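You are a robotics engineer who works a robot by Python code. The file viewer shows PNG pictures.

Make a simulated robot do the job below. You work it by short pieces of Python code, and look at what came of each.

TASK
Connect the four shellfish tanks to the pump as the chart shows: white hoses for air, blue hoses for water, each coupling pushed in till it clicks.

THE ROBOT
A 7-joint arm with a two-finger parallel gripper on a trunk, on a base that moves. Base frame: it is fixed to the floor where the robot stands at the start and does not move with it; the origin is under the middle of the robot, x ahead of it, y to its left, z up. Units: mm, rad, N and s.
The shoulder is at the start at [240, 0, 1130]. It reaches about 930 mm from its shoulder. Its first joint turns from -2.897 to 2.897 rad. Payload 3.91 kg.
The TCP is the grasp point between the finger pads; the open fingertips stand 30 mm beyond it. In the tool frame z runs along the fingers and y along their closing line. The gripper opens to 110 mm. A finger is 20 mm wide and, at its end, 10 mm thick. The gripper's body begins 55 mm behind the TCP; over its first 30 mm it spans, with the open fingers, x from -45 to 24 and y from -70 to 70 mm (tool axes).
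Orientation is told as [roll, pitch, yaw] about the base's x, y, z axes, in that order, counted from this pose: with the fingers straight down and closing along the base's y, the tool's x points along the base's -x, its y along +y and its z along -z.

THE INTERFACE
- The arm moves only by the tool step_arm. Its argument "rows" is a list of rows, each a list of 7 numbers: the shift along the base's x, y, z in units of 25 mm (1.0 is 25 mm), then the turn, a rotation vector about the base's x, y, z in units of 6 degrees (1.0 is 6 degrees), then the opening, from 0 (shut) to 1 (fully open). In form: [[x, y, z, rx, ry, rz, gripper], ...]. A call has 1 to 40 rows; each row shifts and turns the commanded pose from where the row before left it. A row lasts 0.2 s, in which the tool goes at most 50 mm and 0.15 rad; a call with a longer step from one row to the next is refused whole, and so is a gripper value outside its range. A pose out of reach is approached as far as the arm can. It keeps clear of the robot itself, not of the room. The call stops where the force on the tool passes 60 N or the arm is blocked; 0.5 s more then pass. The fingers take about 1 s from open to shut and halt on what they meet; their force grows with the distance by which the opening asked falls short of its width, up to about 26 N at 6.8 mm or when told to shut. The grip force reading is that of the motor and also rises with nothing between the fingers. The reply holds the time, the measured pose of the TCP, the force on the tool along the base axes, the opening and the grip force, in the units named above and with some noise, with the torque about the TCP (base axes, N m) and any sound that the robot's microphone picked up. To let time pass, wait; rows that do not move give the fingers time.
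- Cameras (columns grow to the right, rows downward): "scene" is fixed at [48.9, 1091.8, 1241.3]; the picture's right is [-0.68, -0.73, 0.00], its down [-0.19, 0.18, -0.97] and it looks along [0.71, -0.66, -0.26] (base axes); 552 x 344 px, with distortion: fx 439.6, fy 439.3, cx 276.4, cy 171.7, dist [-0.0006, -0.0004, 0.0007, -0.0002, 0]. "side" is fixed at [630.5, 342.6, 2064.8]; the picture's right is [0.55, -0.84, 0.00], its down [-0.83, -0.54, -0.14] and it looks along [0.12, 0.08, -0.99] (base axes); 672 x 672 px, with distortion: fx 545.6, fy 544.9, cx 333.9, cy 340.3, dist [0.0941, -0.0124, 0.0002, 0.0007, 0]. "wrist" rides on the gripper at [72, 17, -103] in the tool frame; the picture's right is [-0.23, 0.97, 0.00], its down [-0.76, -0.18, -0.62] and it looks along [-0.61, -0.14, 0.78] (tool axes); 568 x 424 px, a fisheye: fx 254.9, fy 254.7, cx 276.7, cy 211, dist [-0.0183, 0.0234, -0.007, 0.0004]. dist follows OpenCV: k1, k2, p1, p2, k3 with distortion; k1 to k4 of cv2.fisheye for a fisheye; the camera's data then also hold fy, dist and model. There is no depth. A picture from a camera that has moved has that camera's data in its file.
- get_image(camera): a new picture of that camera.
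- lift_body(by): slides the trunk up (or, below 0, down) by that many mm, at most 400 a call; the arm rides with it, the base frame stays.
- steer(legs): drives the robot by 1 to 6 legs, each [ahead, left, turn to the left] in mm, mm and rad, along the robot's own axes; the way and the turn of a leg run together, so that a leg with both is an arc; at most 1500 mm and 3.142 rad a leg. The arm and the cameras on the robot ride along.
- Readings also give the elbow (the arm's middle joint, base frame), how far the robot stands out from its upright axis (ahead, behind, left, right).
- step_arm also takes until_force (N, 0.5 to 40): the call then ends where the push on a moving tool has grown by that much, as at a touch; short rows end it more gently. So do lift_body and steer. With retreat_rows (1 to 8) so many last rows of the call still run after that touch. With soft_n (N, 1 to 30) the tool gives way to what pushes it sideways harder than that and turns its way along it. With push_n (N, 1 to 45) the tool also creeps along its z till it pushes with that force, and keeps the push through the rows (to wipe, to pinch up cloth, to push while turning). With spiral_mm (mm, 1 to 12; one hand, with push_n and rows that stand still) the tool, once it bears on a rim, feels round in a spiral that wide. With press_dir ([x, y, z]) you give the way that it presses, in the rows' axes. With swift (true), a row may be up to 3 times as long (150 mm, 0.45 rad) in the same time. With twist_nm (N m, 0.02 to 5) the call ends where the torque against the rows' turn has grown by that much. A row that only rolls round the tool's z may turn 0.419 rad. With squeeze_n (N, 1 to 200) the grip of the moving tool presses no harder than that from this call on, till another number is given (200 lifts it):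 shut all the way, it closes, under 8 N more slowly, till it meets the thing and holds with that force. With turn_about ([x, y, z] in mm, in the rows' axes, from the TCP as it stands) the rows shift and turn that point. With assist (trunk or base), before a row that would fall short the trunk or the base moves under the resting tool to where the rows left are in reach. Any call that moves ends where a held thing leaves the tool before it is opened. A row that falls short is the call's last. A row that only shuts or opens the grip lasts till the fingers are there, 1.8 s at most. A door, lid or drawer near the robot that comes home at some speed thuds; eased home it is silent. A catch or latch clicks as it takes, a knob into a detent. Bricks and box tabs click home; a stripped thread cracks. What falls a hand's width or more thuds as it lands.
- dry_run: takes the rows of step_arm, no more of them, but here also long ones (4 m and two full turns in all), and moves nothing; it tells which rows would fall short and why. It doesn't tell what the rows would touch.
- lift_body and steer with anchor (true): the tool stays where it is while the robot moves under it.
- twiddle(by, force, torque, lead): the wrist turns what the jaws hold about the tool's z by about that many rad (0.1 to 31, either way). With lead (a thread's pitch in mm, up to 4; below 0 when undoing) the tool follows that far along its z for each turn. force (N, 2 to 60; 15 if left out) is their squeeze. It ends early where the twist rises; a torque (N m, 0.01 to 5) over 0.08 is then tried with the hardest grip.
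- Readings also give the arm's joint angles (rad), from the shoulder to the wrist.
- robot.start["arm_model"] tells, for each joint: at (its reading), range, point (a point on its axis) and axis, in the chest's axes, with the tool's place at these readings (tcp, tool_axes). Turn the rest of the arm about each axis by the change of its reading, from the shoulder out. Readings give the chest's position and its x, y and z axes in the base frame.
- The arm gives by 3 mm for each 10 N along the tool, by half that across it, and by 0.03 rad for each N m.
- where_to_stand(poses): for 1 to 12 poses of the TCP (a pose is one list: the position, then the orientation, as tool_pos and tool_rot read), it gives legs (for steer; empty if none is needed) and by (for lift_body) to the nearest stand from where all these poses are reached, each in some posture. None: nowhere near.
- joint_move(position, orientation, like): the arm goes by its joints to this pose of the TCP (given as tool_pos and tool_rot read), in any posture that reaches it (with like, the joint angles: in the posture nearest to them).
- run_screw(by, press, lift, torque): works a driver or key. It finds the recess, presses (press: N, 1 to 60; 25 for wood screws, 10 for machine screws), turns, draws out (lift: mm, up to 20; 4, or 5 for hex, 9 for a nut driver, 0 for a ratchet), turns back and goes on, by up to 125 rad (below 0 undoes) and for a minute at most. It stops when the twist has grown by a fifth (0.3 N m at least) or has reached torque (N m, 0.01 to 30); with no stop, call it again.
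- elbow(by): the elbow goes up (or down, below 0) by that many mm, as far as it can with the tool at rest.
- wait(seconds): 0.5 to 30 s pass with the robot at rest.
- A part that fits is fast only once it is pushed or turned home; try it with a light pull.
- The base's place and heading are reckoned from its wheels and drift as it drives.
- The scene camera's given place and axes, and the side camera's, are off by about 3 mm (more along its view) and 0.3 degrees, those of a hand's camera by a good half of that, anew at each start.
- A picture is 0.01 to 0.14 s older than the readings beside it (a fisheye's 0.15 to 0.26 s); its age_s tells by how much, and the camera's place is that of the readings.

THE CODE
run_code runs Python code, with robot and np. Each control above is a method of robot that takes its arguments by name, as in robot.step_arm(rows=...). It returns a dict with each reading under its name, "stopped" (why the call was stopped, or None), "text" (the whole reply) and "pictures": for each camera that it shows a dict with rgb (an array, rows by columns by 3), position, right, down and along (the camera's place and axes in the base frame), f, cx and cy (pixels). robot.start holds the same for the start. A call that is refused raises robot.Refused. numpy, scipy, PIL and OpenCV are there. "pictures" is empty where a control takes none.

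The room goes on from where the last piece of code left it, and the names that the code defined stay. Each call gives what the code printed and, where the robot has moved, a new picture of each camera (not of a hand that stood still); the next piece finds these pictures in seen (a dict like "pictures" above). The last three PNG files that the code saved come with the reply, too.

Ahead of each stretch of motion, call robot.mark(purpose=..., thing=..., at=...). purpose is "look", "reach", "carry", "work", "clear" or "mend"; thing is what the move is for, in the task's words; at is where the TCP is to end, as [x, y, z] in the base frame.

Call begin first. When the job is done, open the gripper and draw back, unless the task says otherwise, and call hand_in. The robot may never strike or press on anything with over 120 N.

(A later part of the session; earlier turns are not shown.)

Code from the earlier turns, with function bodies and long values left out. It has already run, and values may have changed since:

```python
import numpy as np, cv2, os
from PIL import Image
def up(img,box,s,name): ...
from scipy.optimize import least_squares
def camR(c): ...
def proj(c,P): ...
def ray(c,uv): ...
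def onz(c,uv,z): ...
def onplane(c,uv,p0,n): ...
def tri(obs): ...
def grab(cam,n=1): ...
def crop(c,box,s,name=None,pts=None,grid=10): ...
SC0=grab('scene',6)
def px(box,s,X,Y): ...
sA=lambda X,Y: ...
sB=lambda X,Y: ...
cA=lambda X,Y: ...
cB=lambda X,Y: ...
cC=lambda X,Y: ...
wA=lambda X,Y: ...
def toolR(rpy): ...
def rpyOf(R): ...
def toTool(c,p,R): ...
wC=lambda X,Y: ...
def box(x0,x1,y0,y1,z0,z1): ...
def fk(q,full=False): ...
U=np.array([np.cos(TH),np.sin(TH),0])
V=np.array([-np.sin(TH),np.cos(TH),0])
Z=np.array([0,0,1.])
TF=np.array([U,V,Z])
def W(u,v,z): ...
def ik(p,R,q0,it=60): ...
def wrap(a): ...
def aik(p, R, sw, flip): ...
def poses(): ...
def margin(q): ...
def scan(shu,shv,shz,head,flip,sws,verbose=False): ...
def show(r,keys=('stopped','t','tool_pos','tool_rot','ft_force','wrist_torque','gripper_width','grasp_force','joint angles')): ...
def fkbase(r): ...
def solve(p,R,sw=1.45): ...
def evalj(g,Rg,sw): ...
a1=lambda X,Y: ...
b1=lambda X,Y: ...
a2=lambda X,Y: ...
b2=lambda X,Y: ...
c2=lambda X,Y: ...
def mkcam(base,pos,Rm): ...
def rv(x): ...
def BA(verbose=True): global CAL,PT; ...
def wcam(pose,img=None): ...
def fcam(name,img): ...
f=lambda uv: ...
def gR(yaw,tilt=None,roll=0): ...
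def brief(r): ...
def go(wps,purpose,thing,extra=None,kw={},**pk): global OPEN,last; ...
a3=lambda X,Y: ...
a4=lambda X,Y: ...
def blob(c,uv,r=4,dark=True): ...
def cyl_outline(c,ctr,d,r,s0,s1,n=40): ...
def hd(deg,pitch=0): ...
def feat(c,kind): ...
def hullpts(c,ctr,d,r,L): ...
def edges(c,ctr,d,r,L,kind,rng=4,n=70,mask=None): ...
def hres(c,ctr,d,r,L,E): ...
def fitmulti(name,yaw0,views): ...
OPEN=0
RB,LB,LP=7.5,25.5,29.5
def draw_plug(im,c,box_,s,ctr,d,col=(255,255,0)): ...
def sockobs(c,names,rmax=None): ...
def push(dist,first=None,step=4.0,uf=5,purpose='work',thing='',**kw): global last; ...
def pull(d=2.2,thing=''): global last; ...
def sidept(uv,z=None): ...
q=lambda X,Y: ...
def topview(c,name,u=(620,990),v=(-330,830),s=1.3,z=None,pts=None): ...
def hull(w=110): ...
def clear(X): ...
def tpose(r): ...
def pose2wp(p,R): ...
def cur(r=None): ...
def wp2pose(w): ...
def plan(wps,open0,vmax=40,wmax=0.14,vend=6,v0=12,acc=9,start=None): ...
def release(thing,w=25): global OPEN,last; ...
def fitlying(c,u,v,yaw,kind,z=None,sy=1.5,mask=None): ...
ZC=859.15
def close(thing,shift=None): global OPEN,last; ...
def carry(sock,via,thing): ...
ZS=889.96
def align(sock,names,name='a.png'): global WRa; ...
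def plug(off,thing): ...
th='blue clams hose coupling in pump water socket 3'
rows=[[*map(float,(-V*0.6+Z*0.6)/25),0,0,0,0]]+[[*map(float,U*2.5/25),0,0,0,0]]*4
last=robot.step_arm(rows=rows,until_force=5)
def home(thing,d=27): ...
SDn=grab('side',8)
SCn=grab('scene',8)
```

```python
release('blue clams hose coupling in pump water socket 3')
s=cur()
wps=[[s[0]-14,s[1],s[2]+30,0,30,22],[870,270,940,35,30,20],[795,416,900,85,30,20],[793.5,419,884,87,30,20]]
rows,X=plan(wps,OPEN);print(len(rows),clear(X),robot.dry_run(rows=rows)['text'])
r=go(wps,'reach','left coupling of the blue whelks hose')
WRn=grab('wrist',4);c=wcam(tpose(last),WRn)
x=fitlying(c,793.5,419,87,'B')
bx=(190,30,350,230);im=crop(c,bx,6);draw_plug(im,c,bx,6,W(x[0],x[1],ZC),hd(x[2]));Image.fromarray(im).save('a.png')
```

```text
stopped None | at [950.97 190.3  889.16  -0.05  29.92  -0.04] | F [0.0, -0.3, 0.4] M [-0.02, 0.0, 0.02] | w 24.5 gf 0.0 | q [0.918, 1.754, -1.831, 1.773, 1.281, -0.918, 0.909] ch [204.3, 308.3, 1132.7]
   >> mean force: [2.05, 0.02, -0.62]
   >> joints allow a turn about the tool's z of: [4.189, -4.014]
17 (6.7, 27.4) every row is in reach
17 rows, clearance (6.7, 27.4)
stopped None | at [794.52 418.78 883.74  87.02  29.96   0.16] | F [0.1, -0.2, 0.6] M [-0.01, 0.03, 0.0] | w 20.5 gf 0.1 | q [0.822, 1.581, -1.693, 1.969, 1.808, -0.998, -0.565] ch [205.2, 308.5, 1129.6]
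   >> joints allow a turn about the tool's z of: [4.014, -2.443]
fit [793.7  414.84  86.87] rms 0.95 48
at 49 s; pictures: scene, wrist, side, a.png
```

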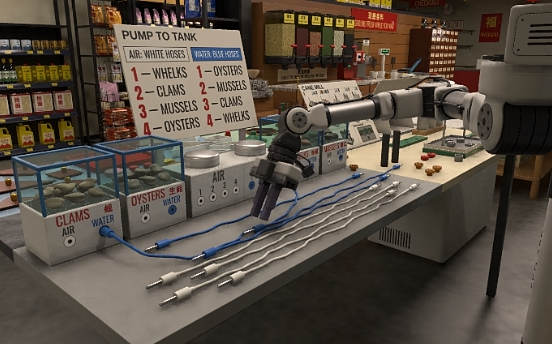

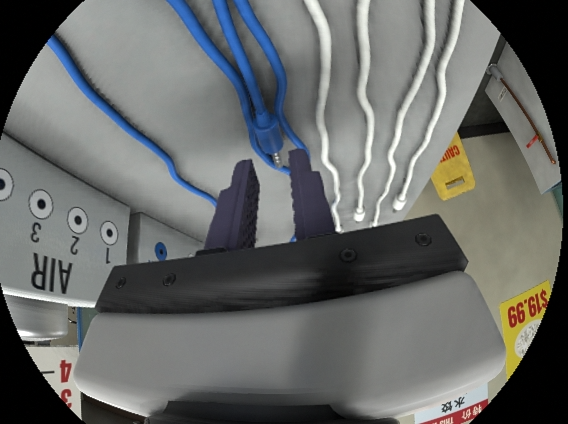

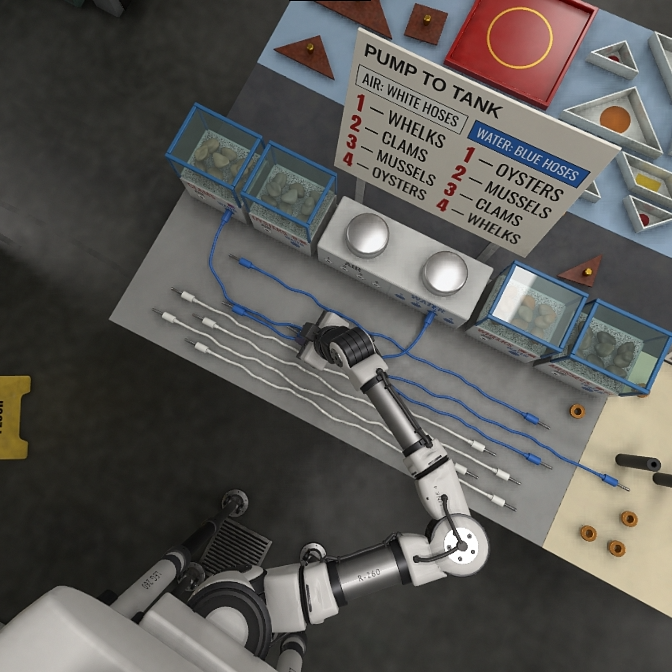

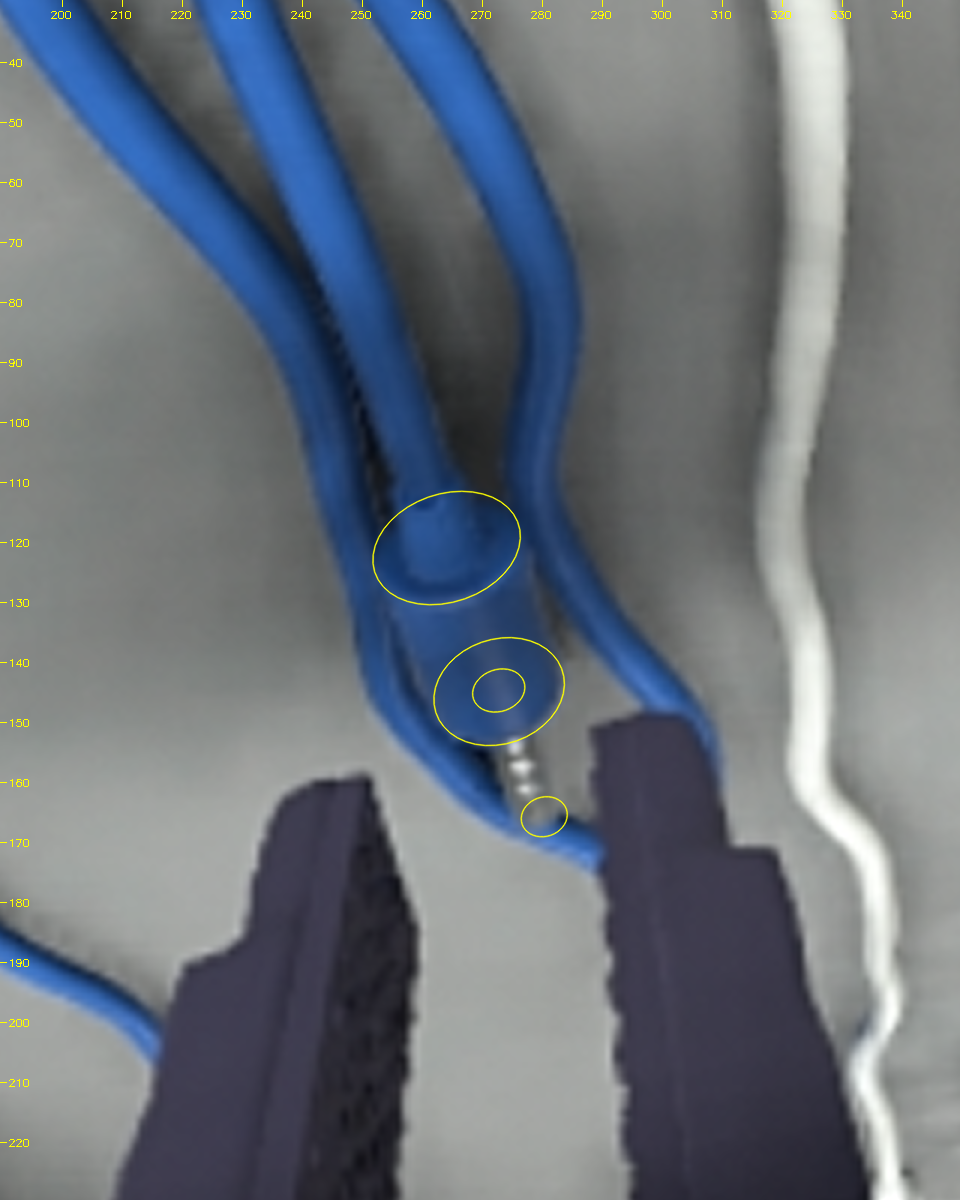

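```python
def posefix(img,names,tol=7):
    p,R=tpose(last);c=wcam((p,R),img)
    so=[s for s in sockobs(c,names) if np.abs(s[2]).max()<tol]
    print([(k,e.round(1).tolist()) for k,b,e,r_ in so])
    if not so: return p,R
    def f(x):
        cc=wcam((p+x[:3],rv(x[3:]*1e-3)@R));return np.r_[np.concatenate([(proj(cc,PT[k])[0]-b)/0.5 for k,b,e,r_ in so]),x[:3]/0.9,x[3:]/1.5]
    s=least_squares(f,np.zeros(6),loss='soft_l1');p2,R2=p+s.x[:3],rv(s.x[3:]*1e-3)@R
    print('pose by sockets',pose2wp(p2,R2),'res',s.fun[:-6]*0.5);return p2,R2
pp=posefix(WRn,['A1','A2','A3','oyW'])
c=wcam(pp,WRn)
bx=(235,95,305,180);im=crop(c,bx,12);draw_plug(im,c,bx,12,W(794.3,414.5,ZC),hd(85));Image.fromarray(im).save('a.png')
```

```text
[('A1', [1.3, -2.6]), ('A2', [1.9, -2.6]), ('A3', [2.4, -2.6]), ('oyW', [0.7, -2.3])]
pose by sockets [794.82 417.61 886.35  87.    29.98   0.14] res [ 0.05  0.19 -0.16 -0.   -0.24 -0.16  0.14  0.28]
at 49 s; pictures: a.png
```

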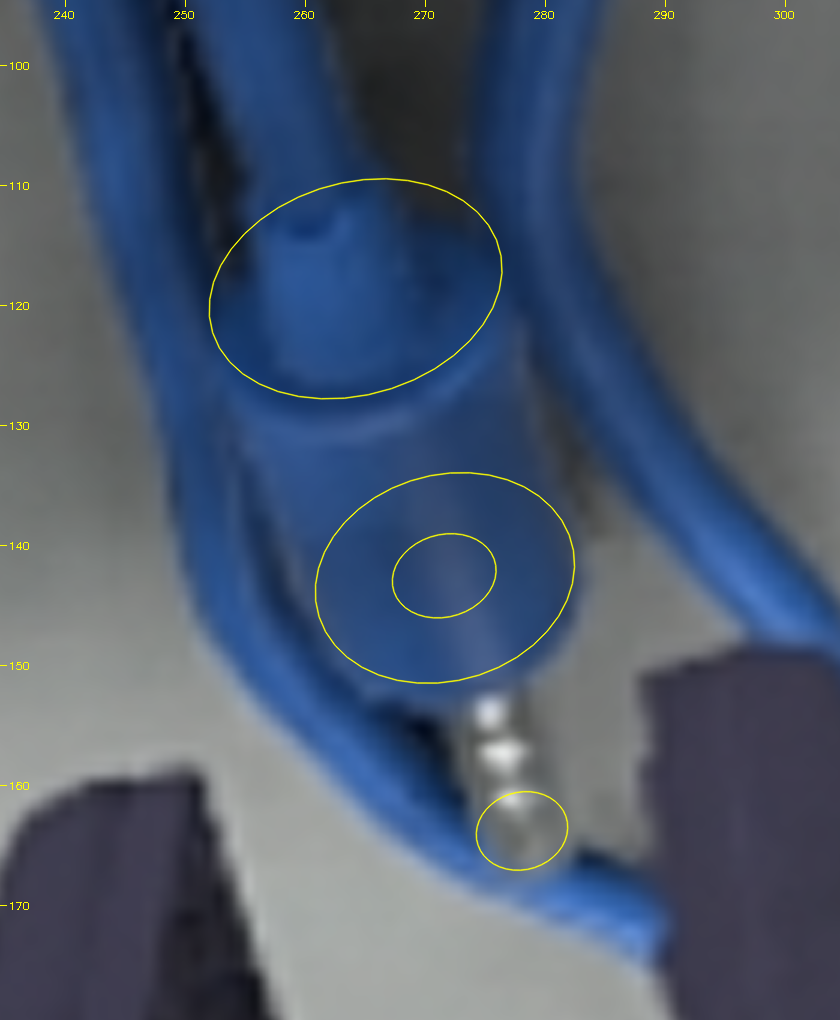

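```python
w0=pose2wp(*pp);DW=w0-cur()
th='left coupling of the blue whelks hose'
r=go([[794.6,421,872,85,30,21],[794.6,421,861.3,85,30,21]],'reach',th,kw=dict(until_force=2),vmax=8,vend=2.5,start=w0)
print(cur()+DW)
WRn=grab('wrist',3);pp=posefix(WRn,['A1','A2','A3','oyW'])
crop(WRn,(225,120,325,215),9,'a.png');
```

```text
4 rows, clearance (113.1, 4.7)
stopped stopped in row 4: the force on the tool changed by as much as was asked; the commanded pose now lies on the row's line, as far along as the tool got | at [794.44 423.59 862.71  85.28  29.98  -0.02] | F [0.1, -0.4, 0.8] M [-0.03, 0.01, 0.0] | w 20.4 gf 0.0 | q [0.813, 1.553, -1.731, 1.972, 1.744, -0.962, -0.52] ch [205.1, 308.5, 1129.6]
   >> joints allow a turn about the tool's z of: [4.189, -2.443]
   >> stopped in row 4: the force on the tool changed by as much as was asked; the commanded pose now lies on the row's line, as far along as the tool got
[794.73 422.42 865.31  85.27  30.    -0.05]
[('A1', [1.4, 1.1]), ('A2', [1.8, 1.5]), ('A3', [2.0, 1.8]), ('oyW', [-3.3, 1.3])]
pose by sockets [794.04 421.63 862.    85.28  29.97  -0.01] res [-0.1   0.12 -0.23 -0.04 -0.2  -0.04  4.15 -0.43]
at 51 s; pictures: scene, wrist, side, a.png
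```

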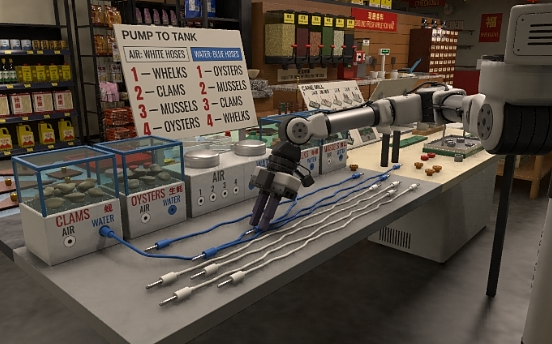

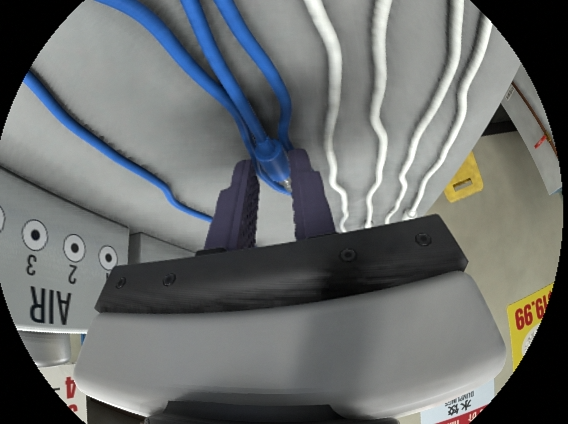

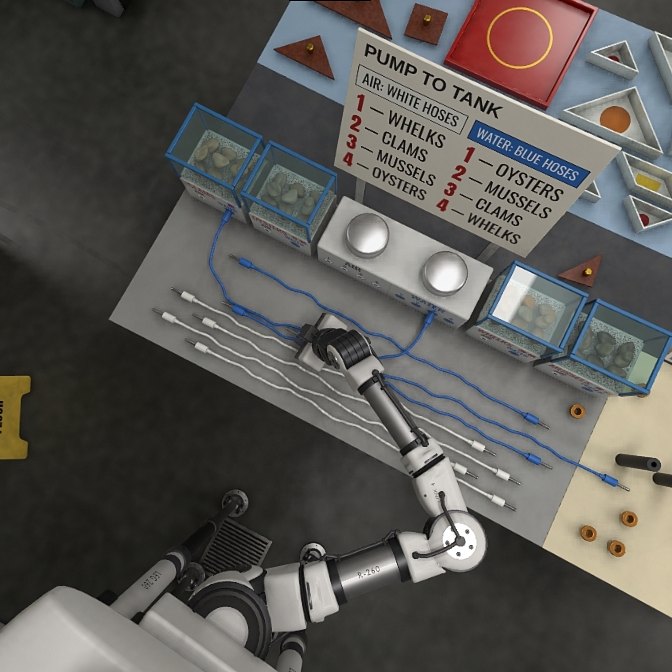

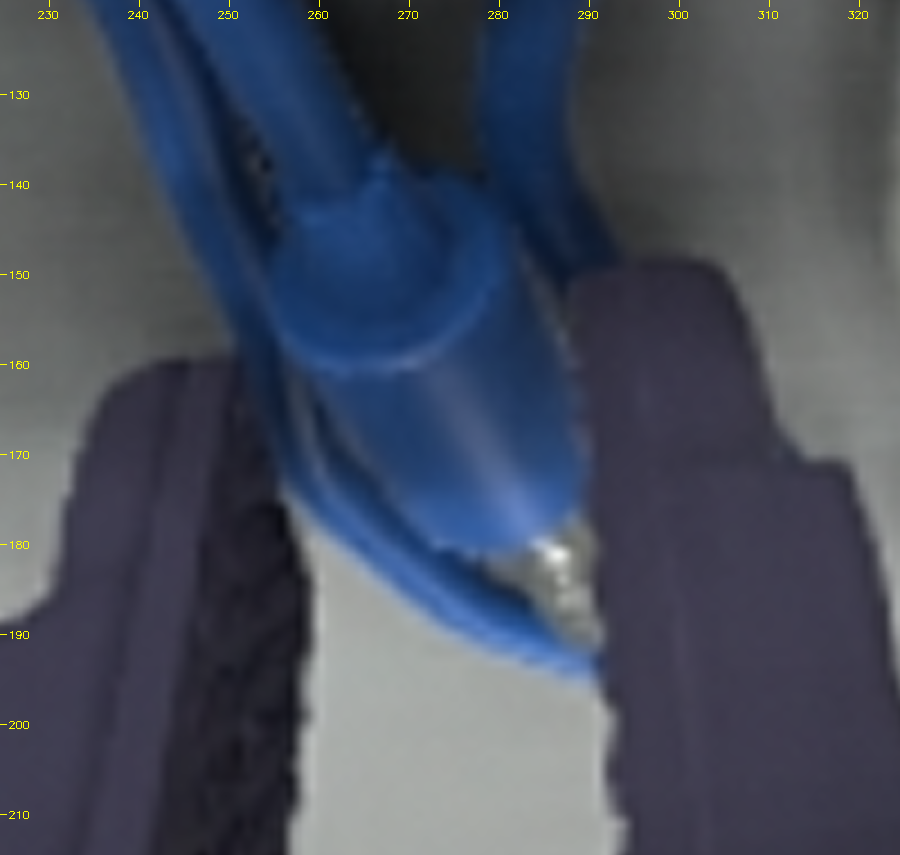

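```python
def grab(cam,n=1,skip=4):
    for i in range(skip): robot.get_image(camera=cam)
    ims=[];cs=[]
    for i in range(n):
        c=robot.get_image(camera=cam)['pictures'][cam]; ims.append(c['rgb'].astype(np.float32)); cs.append(c)
    c=dict(c); c['rgb']=np.clip(np.mean(ims,0)+.5,0,255).astype(np.uint8); c['flt']=np.mean(ims,0)
    return c
robot.mark(purpose='reach',thing=th,at=[float(a) for a in tpose(last)[0]])
last=robot.step_arm(rows=[[0,0,0.6/25,0,0,0,0],[0,0,0,0,0,0,0]],squeeze_n=12);OPEN=0;brief(last)
WRn=grab('wrist',3);pp=posefix(WRn,['A1','A2','A3'])
crop(WRn,(225,120,325,215),9,'a.png');
```

```text
stopped None | at [794.13 423.37 862.77  85.15  29.99   0.03] | F [0.0, -0.3, 0.3] M [-0.02, -0.04, 0.03] | w 15.0 gf 12.7 | q [0.815, 1.553, -1.731, 1.974, 1.744, -0.962, -0.517] ch [205.3, 308.5, 1129.6]
   >> joints allow a turn about the tool's z of: [4.189, -2.443]
[('A1', [0.9, 0.6]), ('A2', [1.3, 0.8]), ('A3', [1.5, 1.0])]
pose by sockets [794.2  422.12 862.46  85.13  29.99   0.04] res [ 0.15  0.04 -0.12 -0.07 -0.19 -0.07]
at 52 s; pictures: scene, wrist, side, a.png
```

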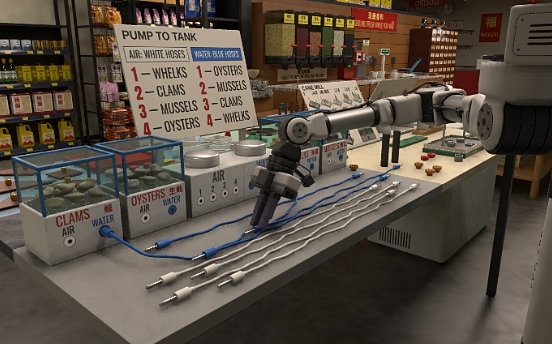

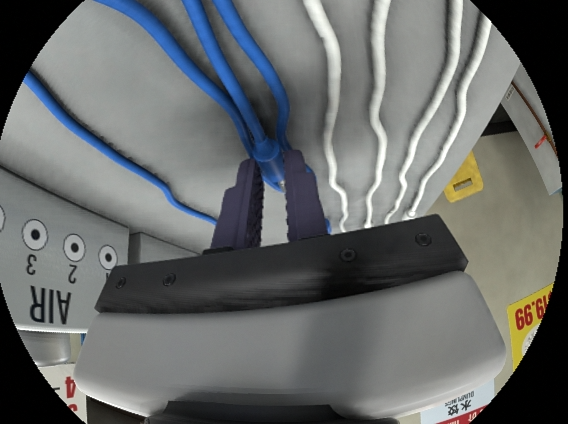

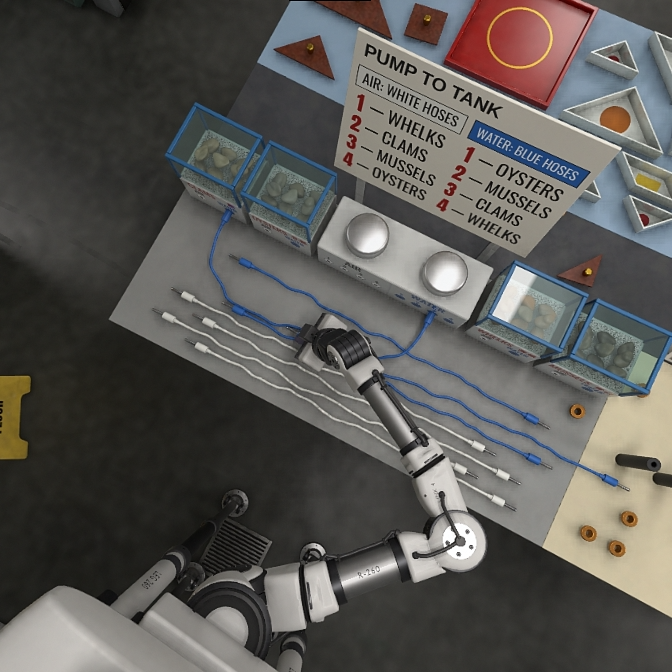

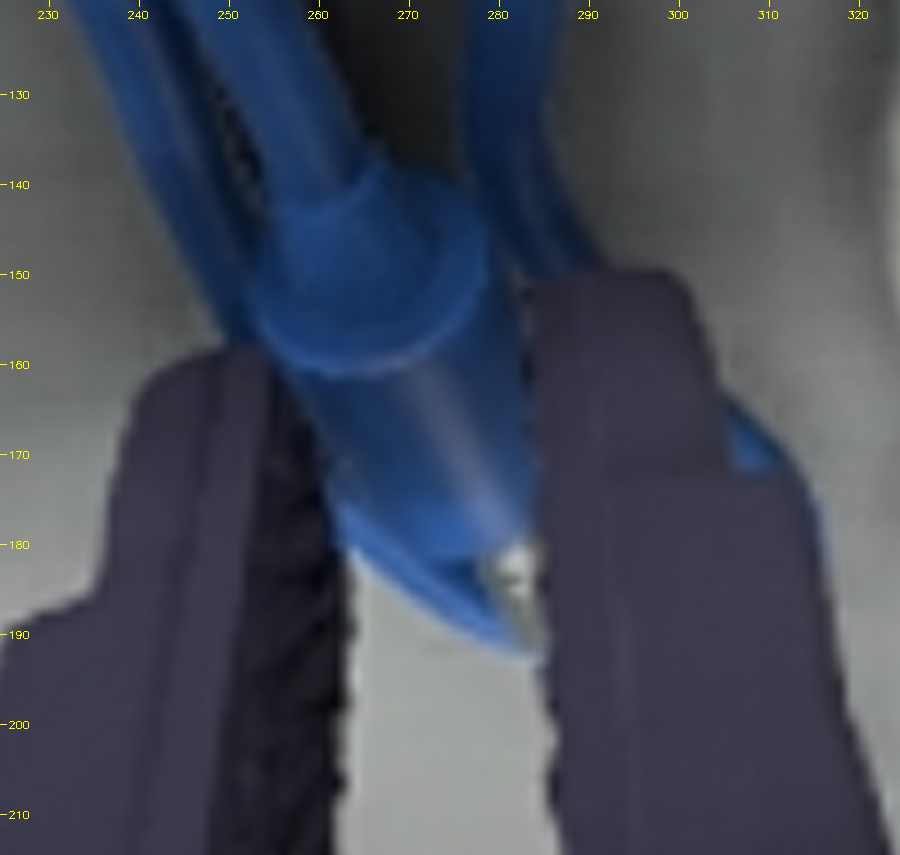

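```python
r=go([[796,423,876,85,30,0],[818,421,883,82,30,0],[838,418,873,79,30,0],[839,418,863,79,30,0]],'carry','left coupling of the blue whelks hose, out from between the hoses',vmax=16,vend=3,v0=8)
WRn=grab('wrist',3);pp=posefix(WRn,['A1','A2','A3'])
crop(WRn,(200,90,350,225),7,'a.png');crop(grab('scene',3),(200,180,300,260),10,'b.png');
```

```text
6 rows, clearance (72.9, 6.2)
stopped None | at [838.38 417.14 862.39  79.03  29.49  -0.16] | F [-0.4, 0.7, -0.6] M [-0.02, 0.01, -0.01] | w 14.9 gf 12.6 | q [0.766, 1.56, -1.723, 1.859, 1.74, -0.956, -0.468] ch [203.5, 308.2, 1126.8]
   >> joints allow a turn about the tool's z of: [4.189, -2.443]
[('A1', [1.3, -3.1]), ('A2', [1.9, -3.2]), ('A3', [2.5, -3.4])]
pose by sockets [838.9  415.97 865.1   79.02  29.5   -0.18] res [ 0.12  0.29 -0.11  0.07 -0.24 -0.11]
at 53 s; pictures: scene, wrist, side, a.png, b.png
```

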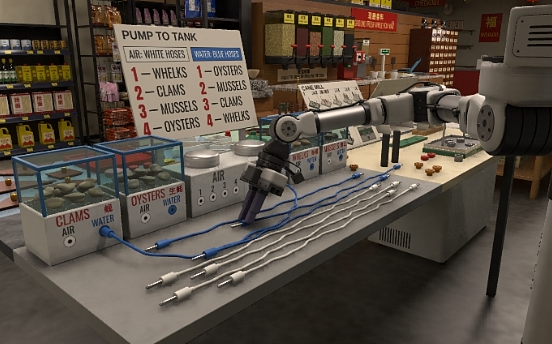

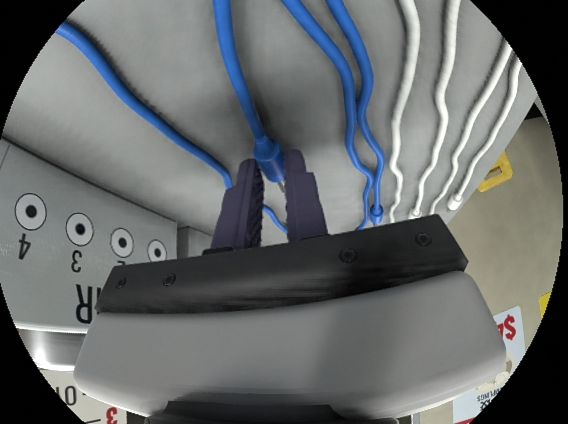

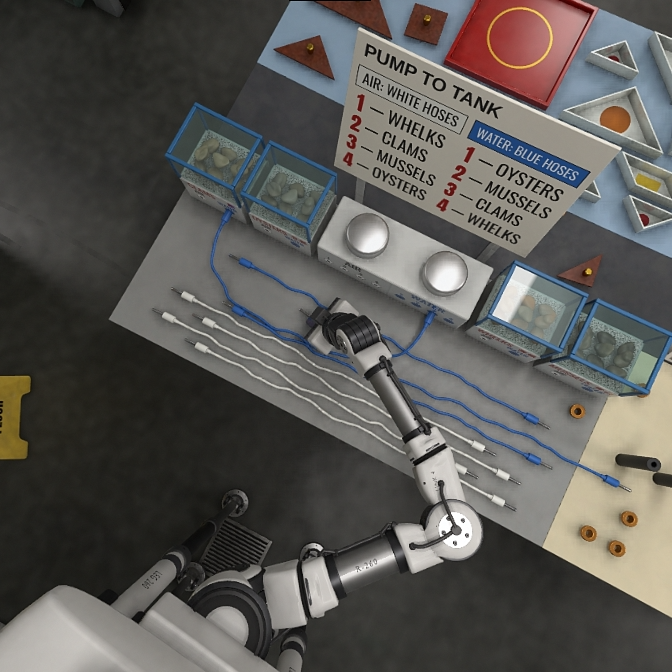

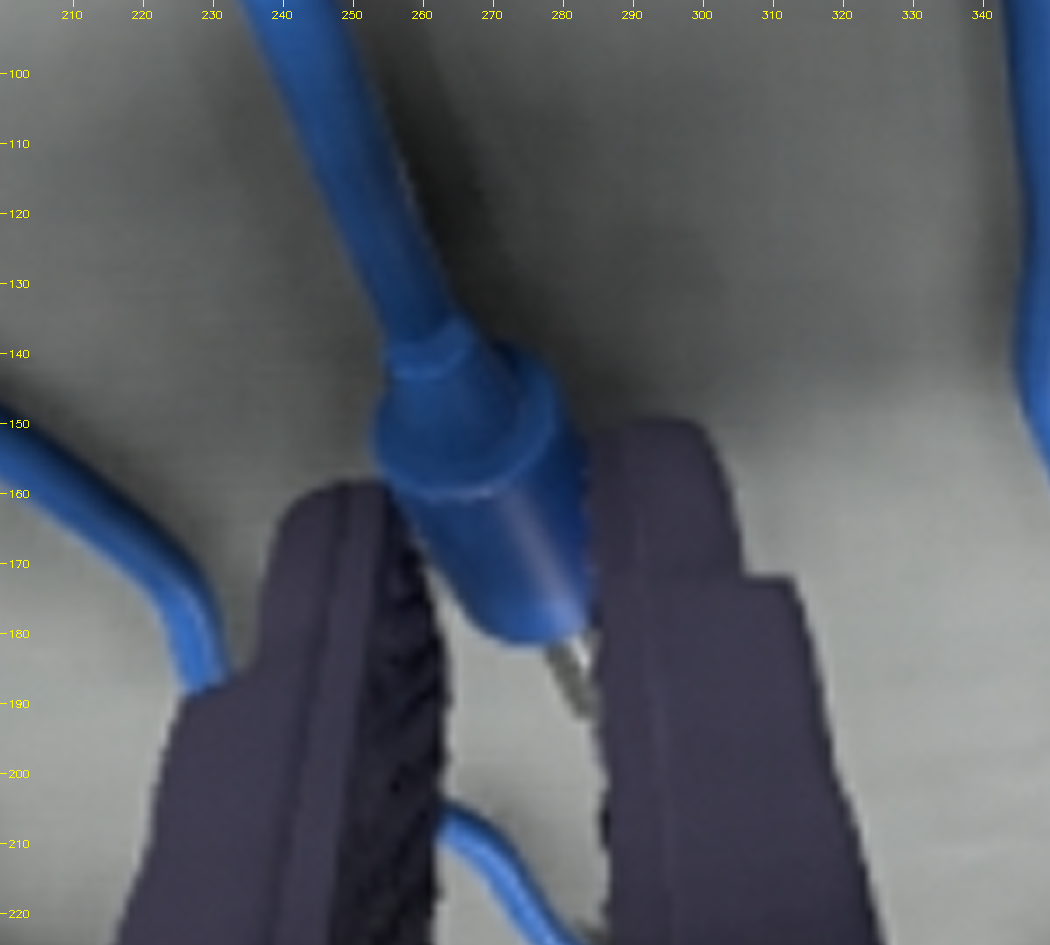

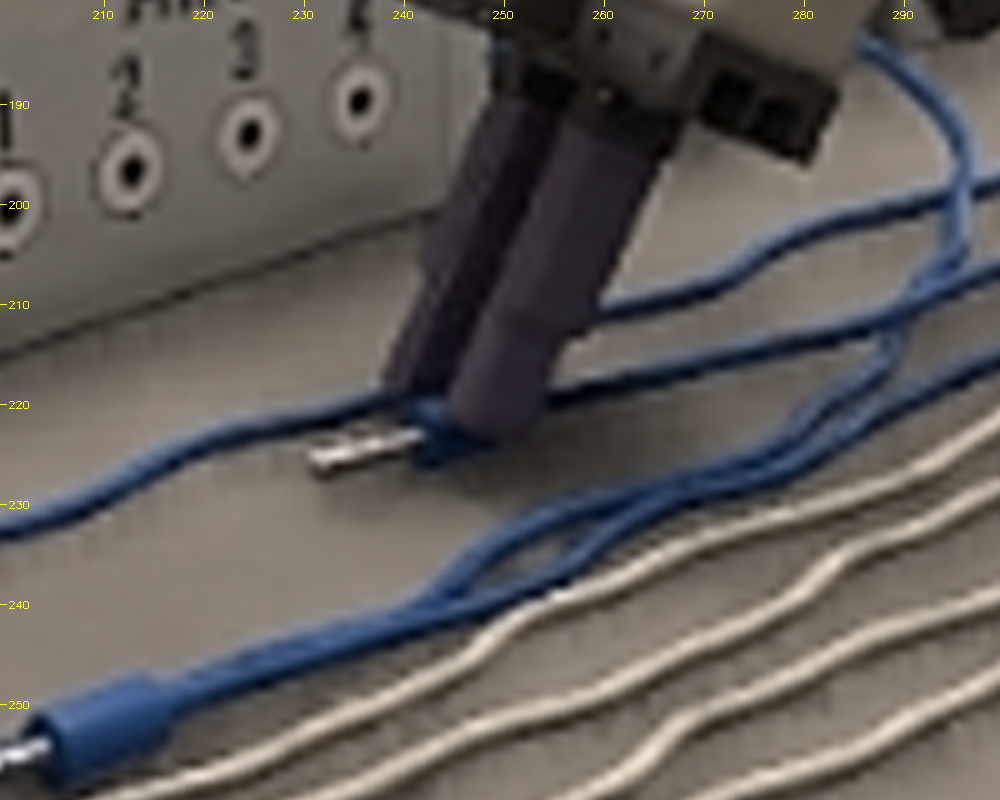

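```python
pp=posefix(seen['wrist'],['A1','A2','A3','A4'])
print(seen['wrist']['age_s'],seen['wrist']['position'],wcam(tpose(last))['position'])
for i in range(3):
    r_=robot.get_image(camera='wrist');im_=r_['pictures']['wrist'];print(r_['text'],r_['taken'],im_['age_s'],im_['position'])
    pp=posefix(im_,['A1','A2','A3','A4'])
print(last['text'])
```

```text
[('A1', [1.3, -3.1]), ('A2', [1.9, -3.2]), ('A3', [2.5, -3.4]), ('A4', [3.6, -3.1])]
pose by sockets [838.29 415.46 865.26  79.02  29.51  -0.18] res [ 0.1   0.32  0.    0.16  0.05  0.07 -0.35 -0.32]
0.167 [763.2 374.7 942. ] [762.03 373.   942.85]
taken  0.167 [763.2 374.7 942. ]
[('A1', [1.3, -3.1]), ('A2', [1.9, -3.2]), ('A3', [2.5, -3.4]), ('A4', [3.6, -3.1])]
pose by sockets [838.29 415.47 865.25  79.02  29.51  -0.18] res [ 0.1   0.33  0.    0.16  0.05  0.07 -0.34 -0.32]
taken  0.167 [763.2 374.7 942. ]
[('A1', [1.3, -3.1]), ('A2', [1.9, -3.2]), ('A3', [2.5, -3.4]), ('A4', [3.6, -3.1])]
pose by sockets [838.29 415.46 865.25  79.02  29.51  -0.18] res [ 0.11  0.33 -0.    0.15  0.05  0.07 -0.35 -0.31]
taken  0.167 [763.2 374.7 942. ]
[('A1', [1.3, -3.1]), ('A2', [1.9, -3.2]), ('A3', [2.5, -3.4]), ('A4', [3.6, -3.1])]
pose by sockets [838.29 415.47 865.25  79.02  29.51  -0.18] res [ 0.1   0.33 -0.    0.15  0.05  0.07 -0.35 -0.32]
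t: 53.3
tool_pos: [791.5, 486.0, 888.0]
tool_rot: [-0.003, -0.515, 1.482]
ft_force: [-0.4, 0.7, -0.6]
wrist_torque: [-0.02, 0.01, -0.01]
gripper_width: 14.9
grasp_force: 12.6
joint angles: [0.766, 1.56, -1.723, 1.859, 1.74, -0.956, -0.468]
elbow: [586.4, 85.6, 1115.8]
joints allow a turn about the tool's z of: [4.189, -2.443]
trunk travel left (down, up): [-645.0, 38.0]
robot x, y, heading: [65.7, 313.7, -0.005]
stands out: [782.0, 340.0, 340.0, 340.0]
chest position: [203.5, 308.2, 1126.8]
chest axes: [[1.0, -0.0002, -0.0001], [0.0002, 1.0, 0.0], [0.0001, 0.0, 1.0]]
at 53 s; pictures: none, as the robot has not moved
```

```python
s=cur();sh=-hd(79)*4.6-Z*(s[2]-857.2)
rows=[[0,0,0,0,0,0,22/110]]+[[*map(float,sh/2/25),0,0,0,22/110]]*2+[[0,0,0,0,0,0,22/110]]+[[0,0,0,0,0,0,0]]*2
robot.mark(purpose='reach',thing='left coupling of the blue whelks hose',at=[float(a) for a in tpose(last)[0]+sh])
last=robot.step_arm(rows=rows,squeeze_n=200);OPEN=0;brief(last)
def grab(cam,n=1):
    ims=[]
    for i in range(n):
        c=robot.get_image(camera=cam)['pictures'][cam]; ims.append(c['rgb'].astype(np.float32))
    c=dict(c); c['rgb']=np.clip(np.mean(ims,0)+.5,0,255).astype(np.uint8); c['flt']=np.mean(ims,0)
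    return c
WRn=grab('wrist',3);pp=posefix(WRn,['A1','A2','A3','A4']);GH=pose2wp(*pp)
c=wcam(pp,WRn);bx=(240,135,310,215);im=crop(c,bx,12)
draw_plug(im,c,bx,12,W(GH[0],GH[1],ZC)-hd(GH[3])*1.0+hd(GH[3]+90)*0.2,hd(GH[3]));Image.fromarray(im).save('a.png')
crop(grab('scene',3),(215,195,285,245),14,'b.png');
```

```text
stopped None | at [836.66 411.76 857.71  78.98  29.83   0.26] | F [-0.4, -0.2, 0.2] M [-0.03, 0.05, -0.02] | w 14.6 gf 25.5 | q [0.78, 1.546, -1.726, 1.859, 1.744, -0.956, -0.485] ch [203.4, 308.2, 1126.8]
   >> mean force: [-0.3, -0.21, 0.07]
   >> joints allow a turn about the tool's z of: [4.189, -2.443]
[('A1', [1.5, -0.4]), ('A2', [2.2, -0.9]), ('A3', [2.3, -1.0]), ('A4', [2.8, -0.8])]
pose by sockets [837.08 410.14 858.58  78.97  29.82   0.25] res [ 0.16 -0.38 -0.21  0.15 -0.    0.22 -0.18  0.  ]
at 56 s; pictures: scene, wrist, side, a.png, b.png
```

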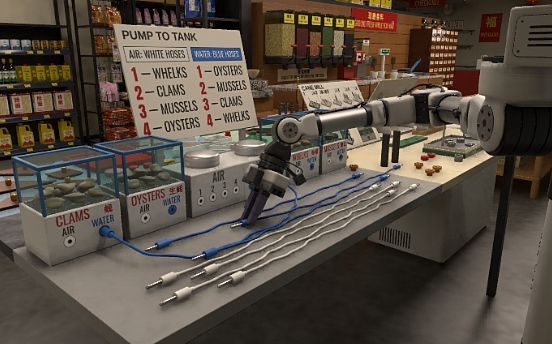

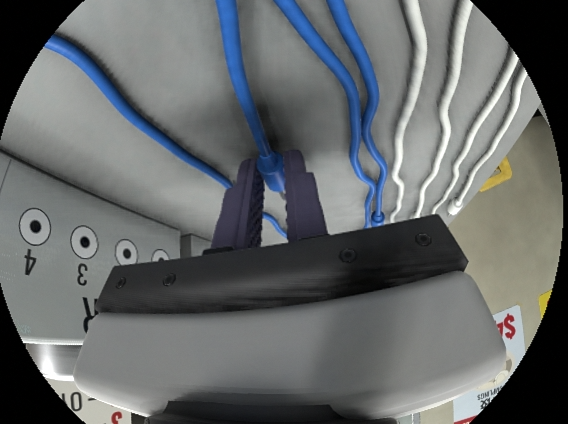

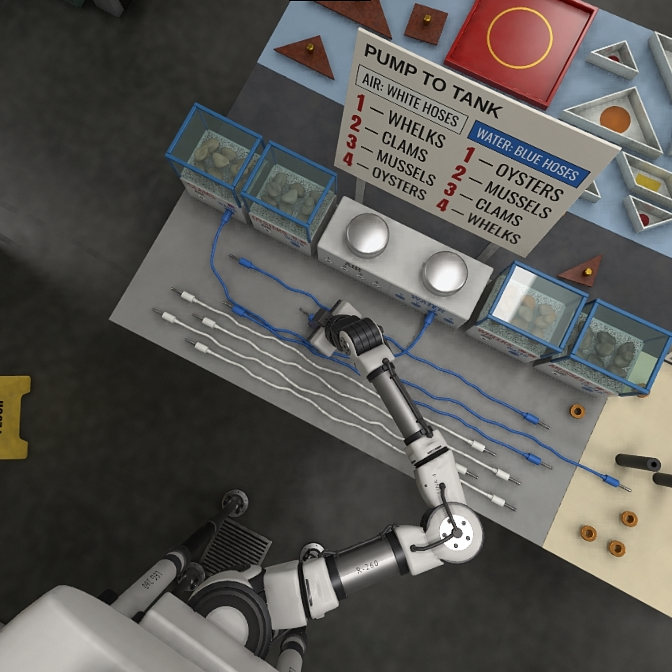

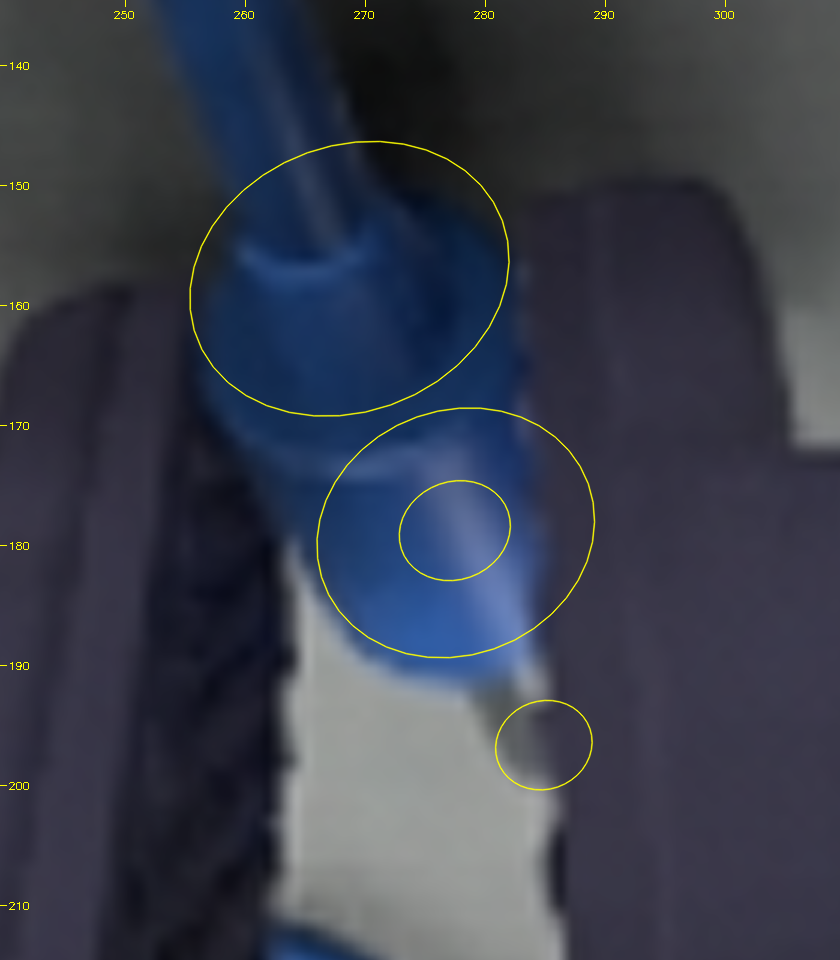

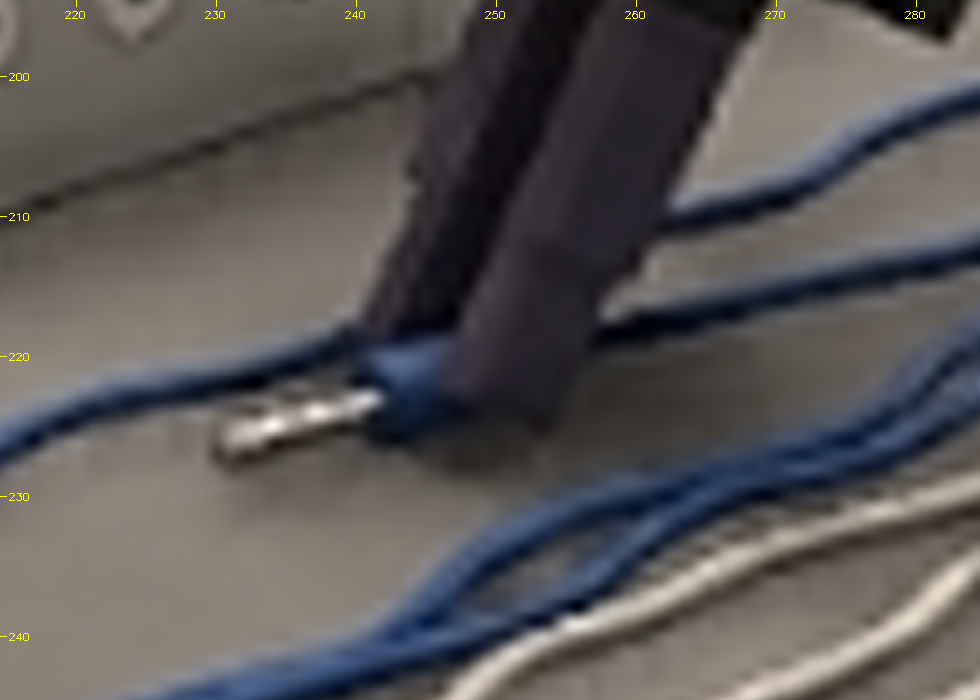

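```python
HOLD=dict(up=1.2,back=-1.8,pitch=-2.3,side=0.2)
STILL=lambda n=1:[[0,0,0,0,0,0,OPEN/110]]*n
def carry(sock,via,thing,gap=12,**pk):
    v=(TF@PT[sock])[1]-HOLD['side'];z=ZS-HOLD['up'];t=30-HOLD.get('pitch',0);u=964.7-gap-LB/2-LP+HOLD['back']
    return go(via+[[u-14,v,z+4,0,t,0],[u,v,z,0,t,0]],'carry',thing,vend=4,extra=[[0,0,0,0,0,0,0]],**pk)
r=carry('P4',[[842,402,885,76,30,0],[868,290,915,52,30,0],[880,185,914,18,31,0]],'blue whelks hose to pump water socket 4')
off,w,so=align('P4',['A2','A3','A4','P1','P2','whA','whW','muA'])
SDn=grab('side',4);topview(fcam('side',SDn),'b.png');
```

```text
17 rows, clearance (49.2, 1.1)
stopped None | at [909.17 149.53 888.24  -0.08  32.28  -0.17] | F [0.2, 0.4, 0.3] M [0.04, 0.0, -0.04] | w 14.6 gf 26.5 | q [1.098, 1.745, -1.806, 1.922, 1.203, -0.895, 0.908] ch [203.4, 308.1, 1127.0]
   >> joints allow a turn about the tool's z of: [3.142, -4.014]
[('A2', [1.3, -0.0]), ('A3', [1.0, 0.1]), ('A4', [1.2, 0.0]), ('P1', [1.0, -0.0]), ('P2', [1.0, -0.1]), ('whA', [1.6, -0.4]), ('whW', [1.2, -0.5]), ('muA', [0.3, -0.7])]
pose by sockets [909.14 148.38 888.32  -0.12  32.28  -0.27] res [-0.5   0.17 -0.07 -0.02 -0.17 -0.04  0.21 -0.09  0.4  -0.12 -0.36 -0.   -0.3   0.04  0.36  0.27]
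socket minus tip [11.43  0.92  0.46]
at 59 s; pictures: scene, wrist, side, a.png, b.png
```

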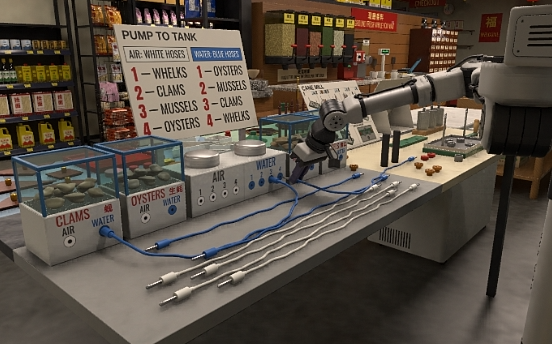

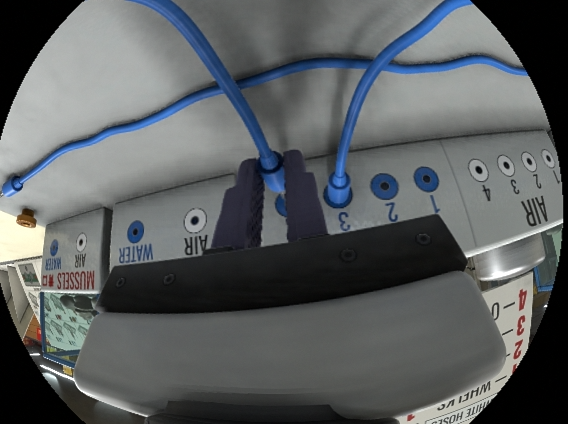

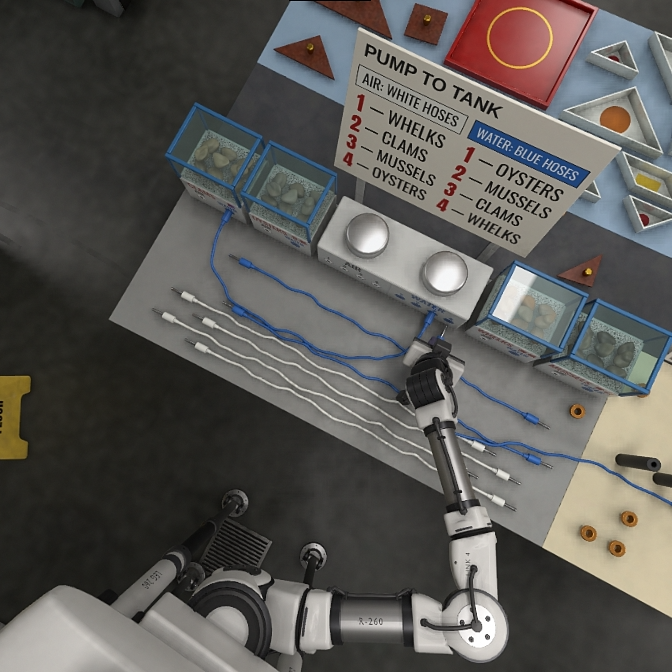

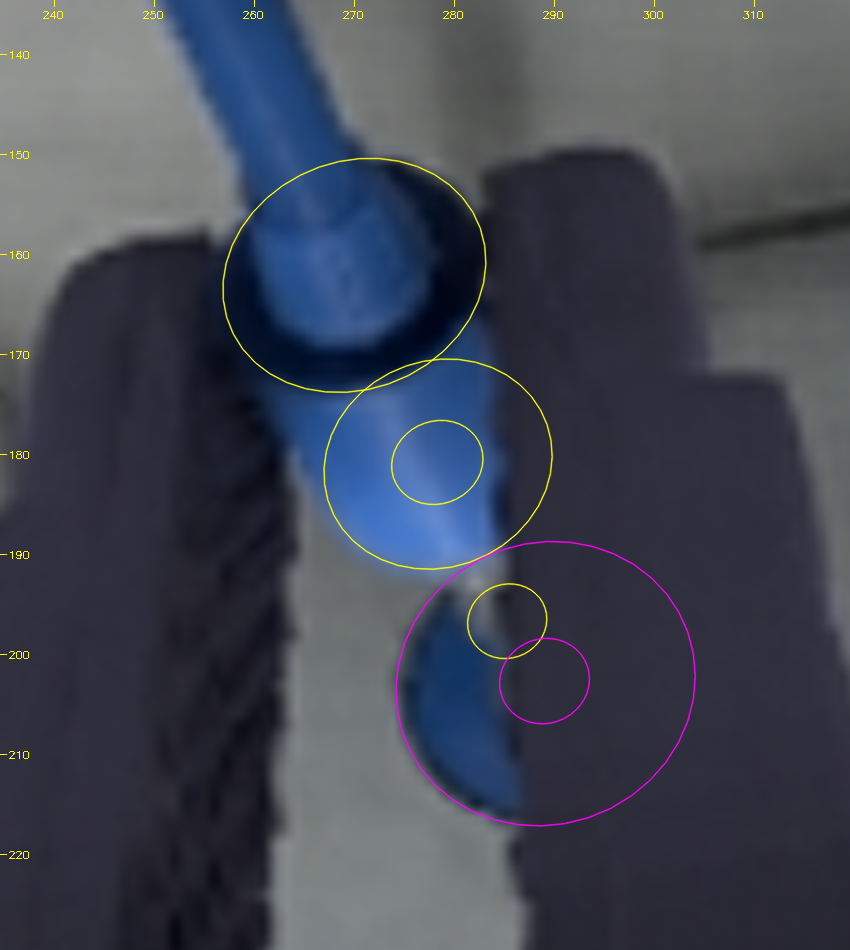

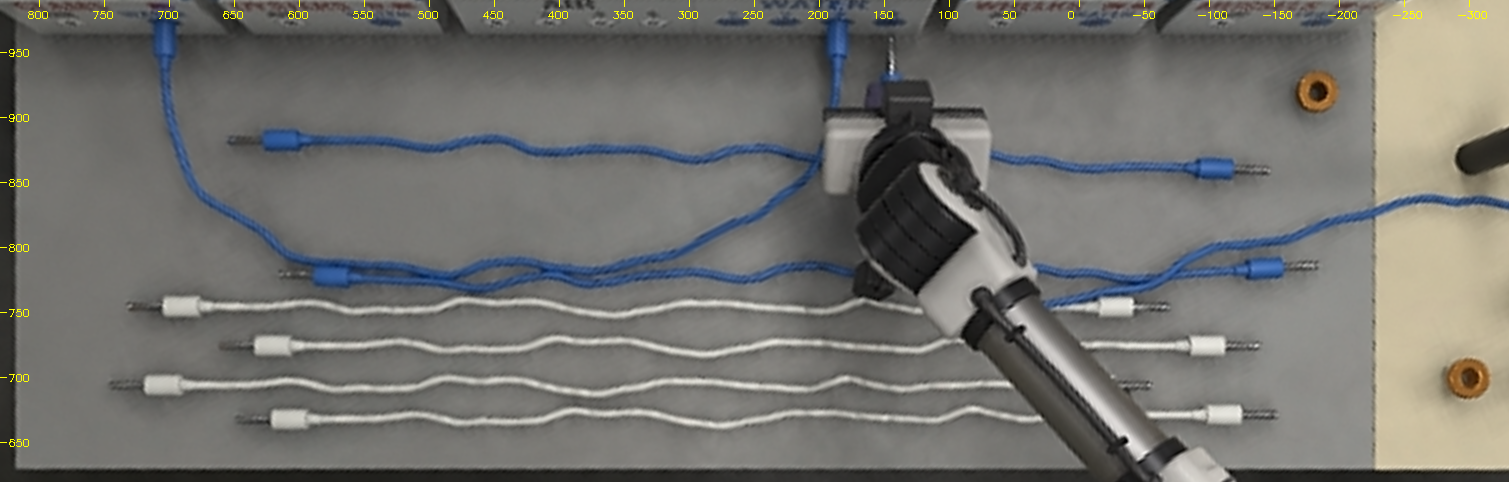

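```python
SCn=grab('scene',6)
a=crop(SC0,(340,120,470,200),8);b=crop(SCn,(340,120,470,200),8);Image.fromarray(np.vstack([a,b])).save('a.png')
topview(fcam('side',SDn),'b.png',u=(620,990),v=(-560,-50),s=2.4);
```

```text
at 59 s; pictures: a.png, b.png
```

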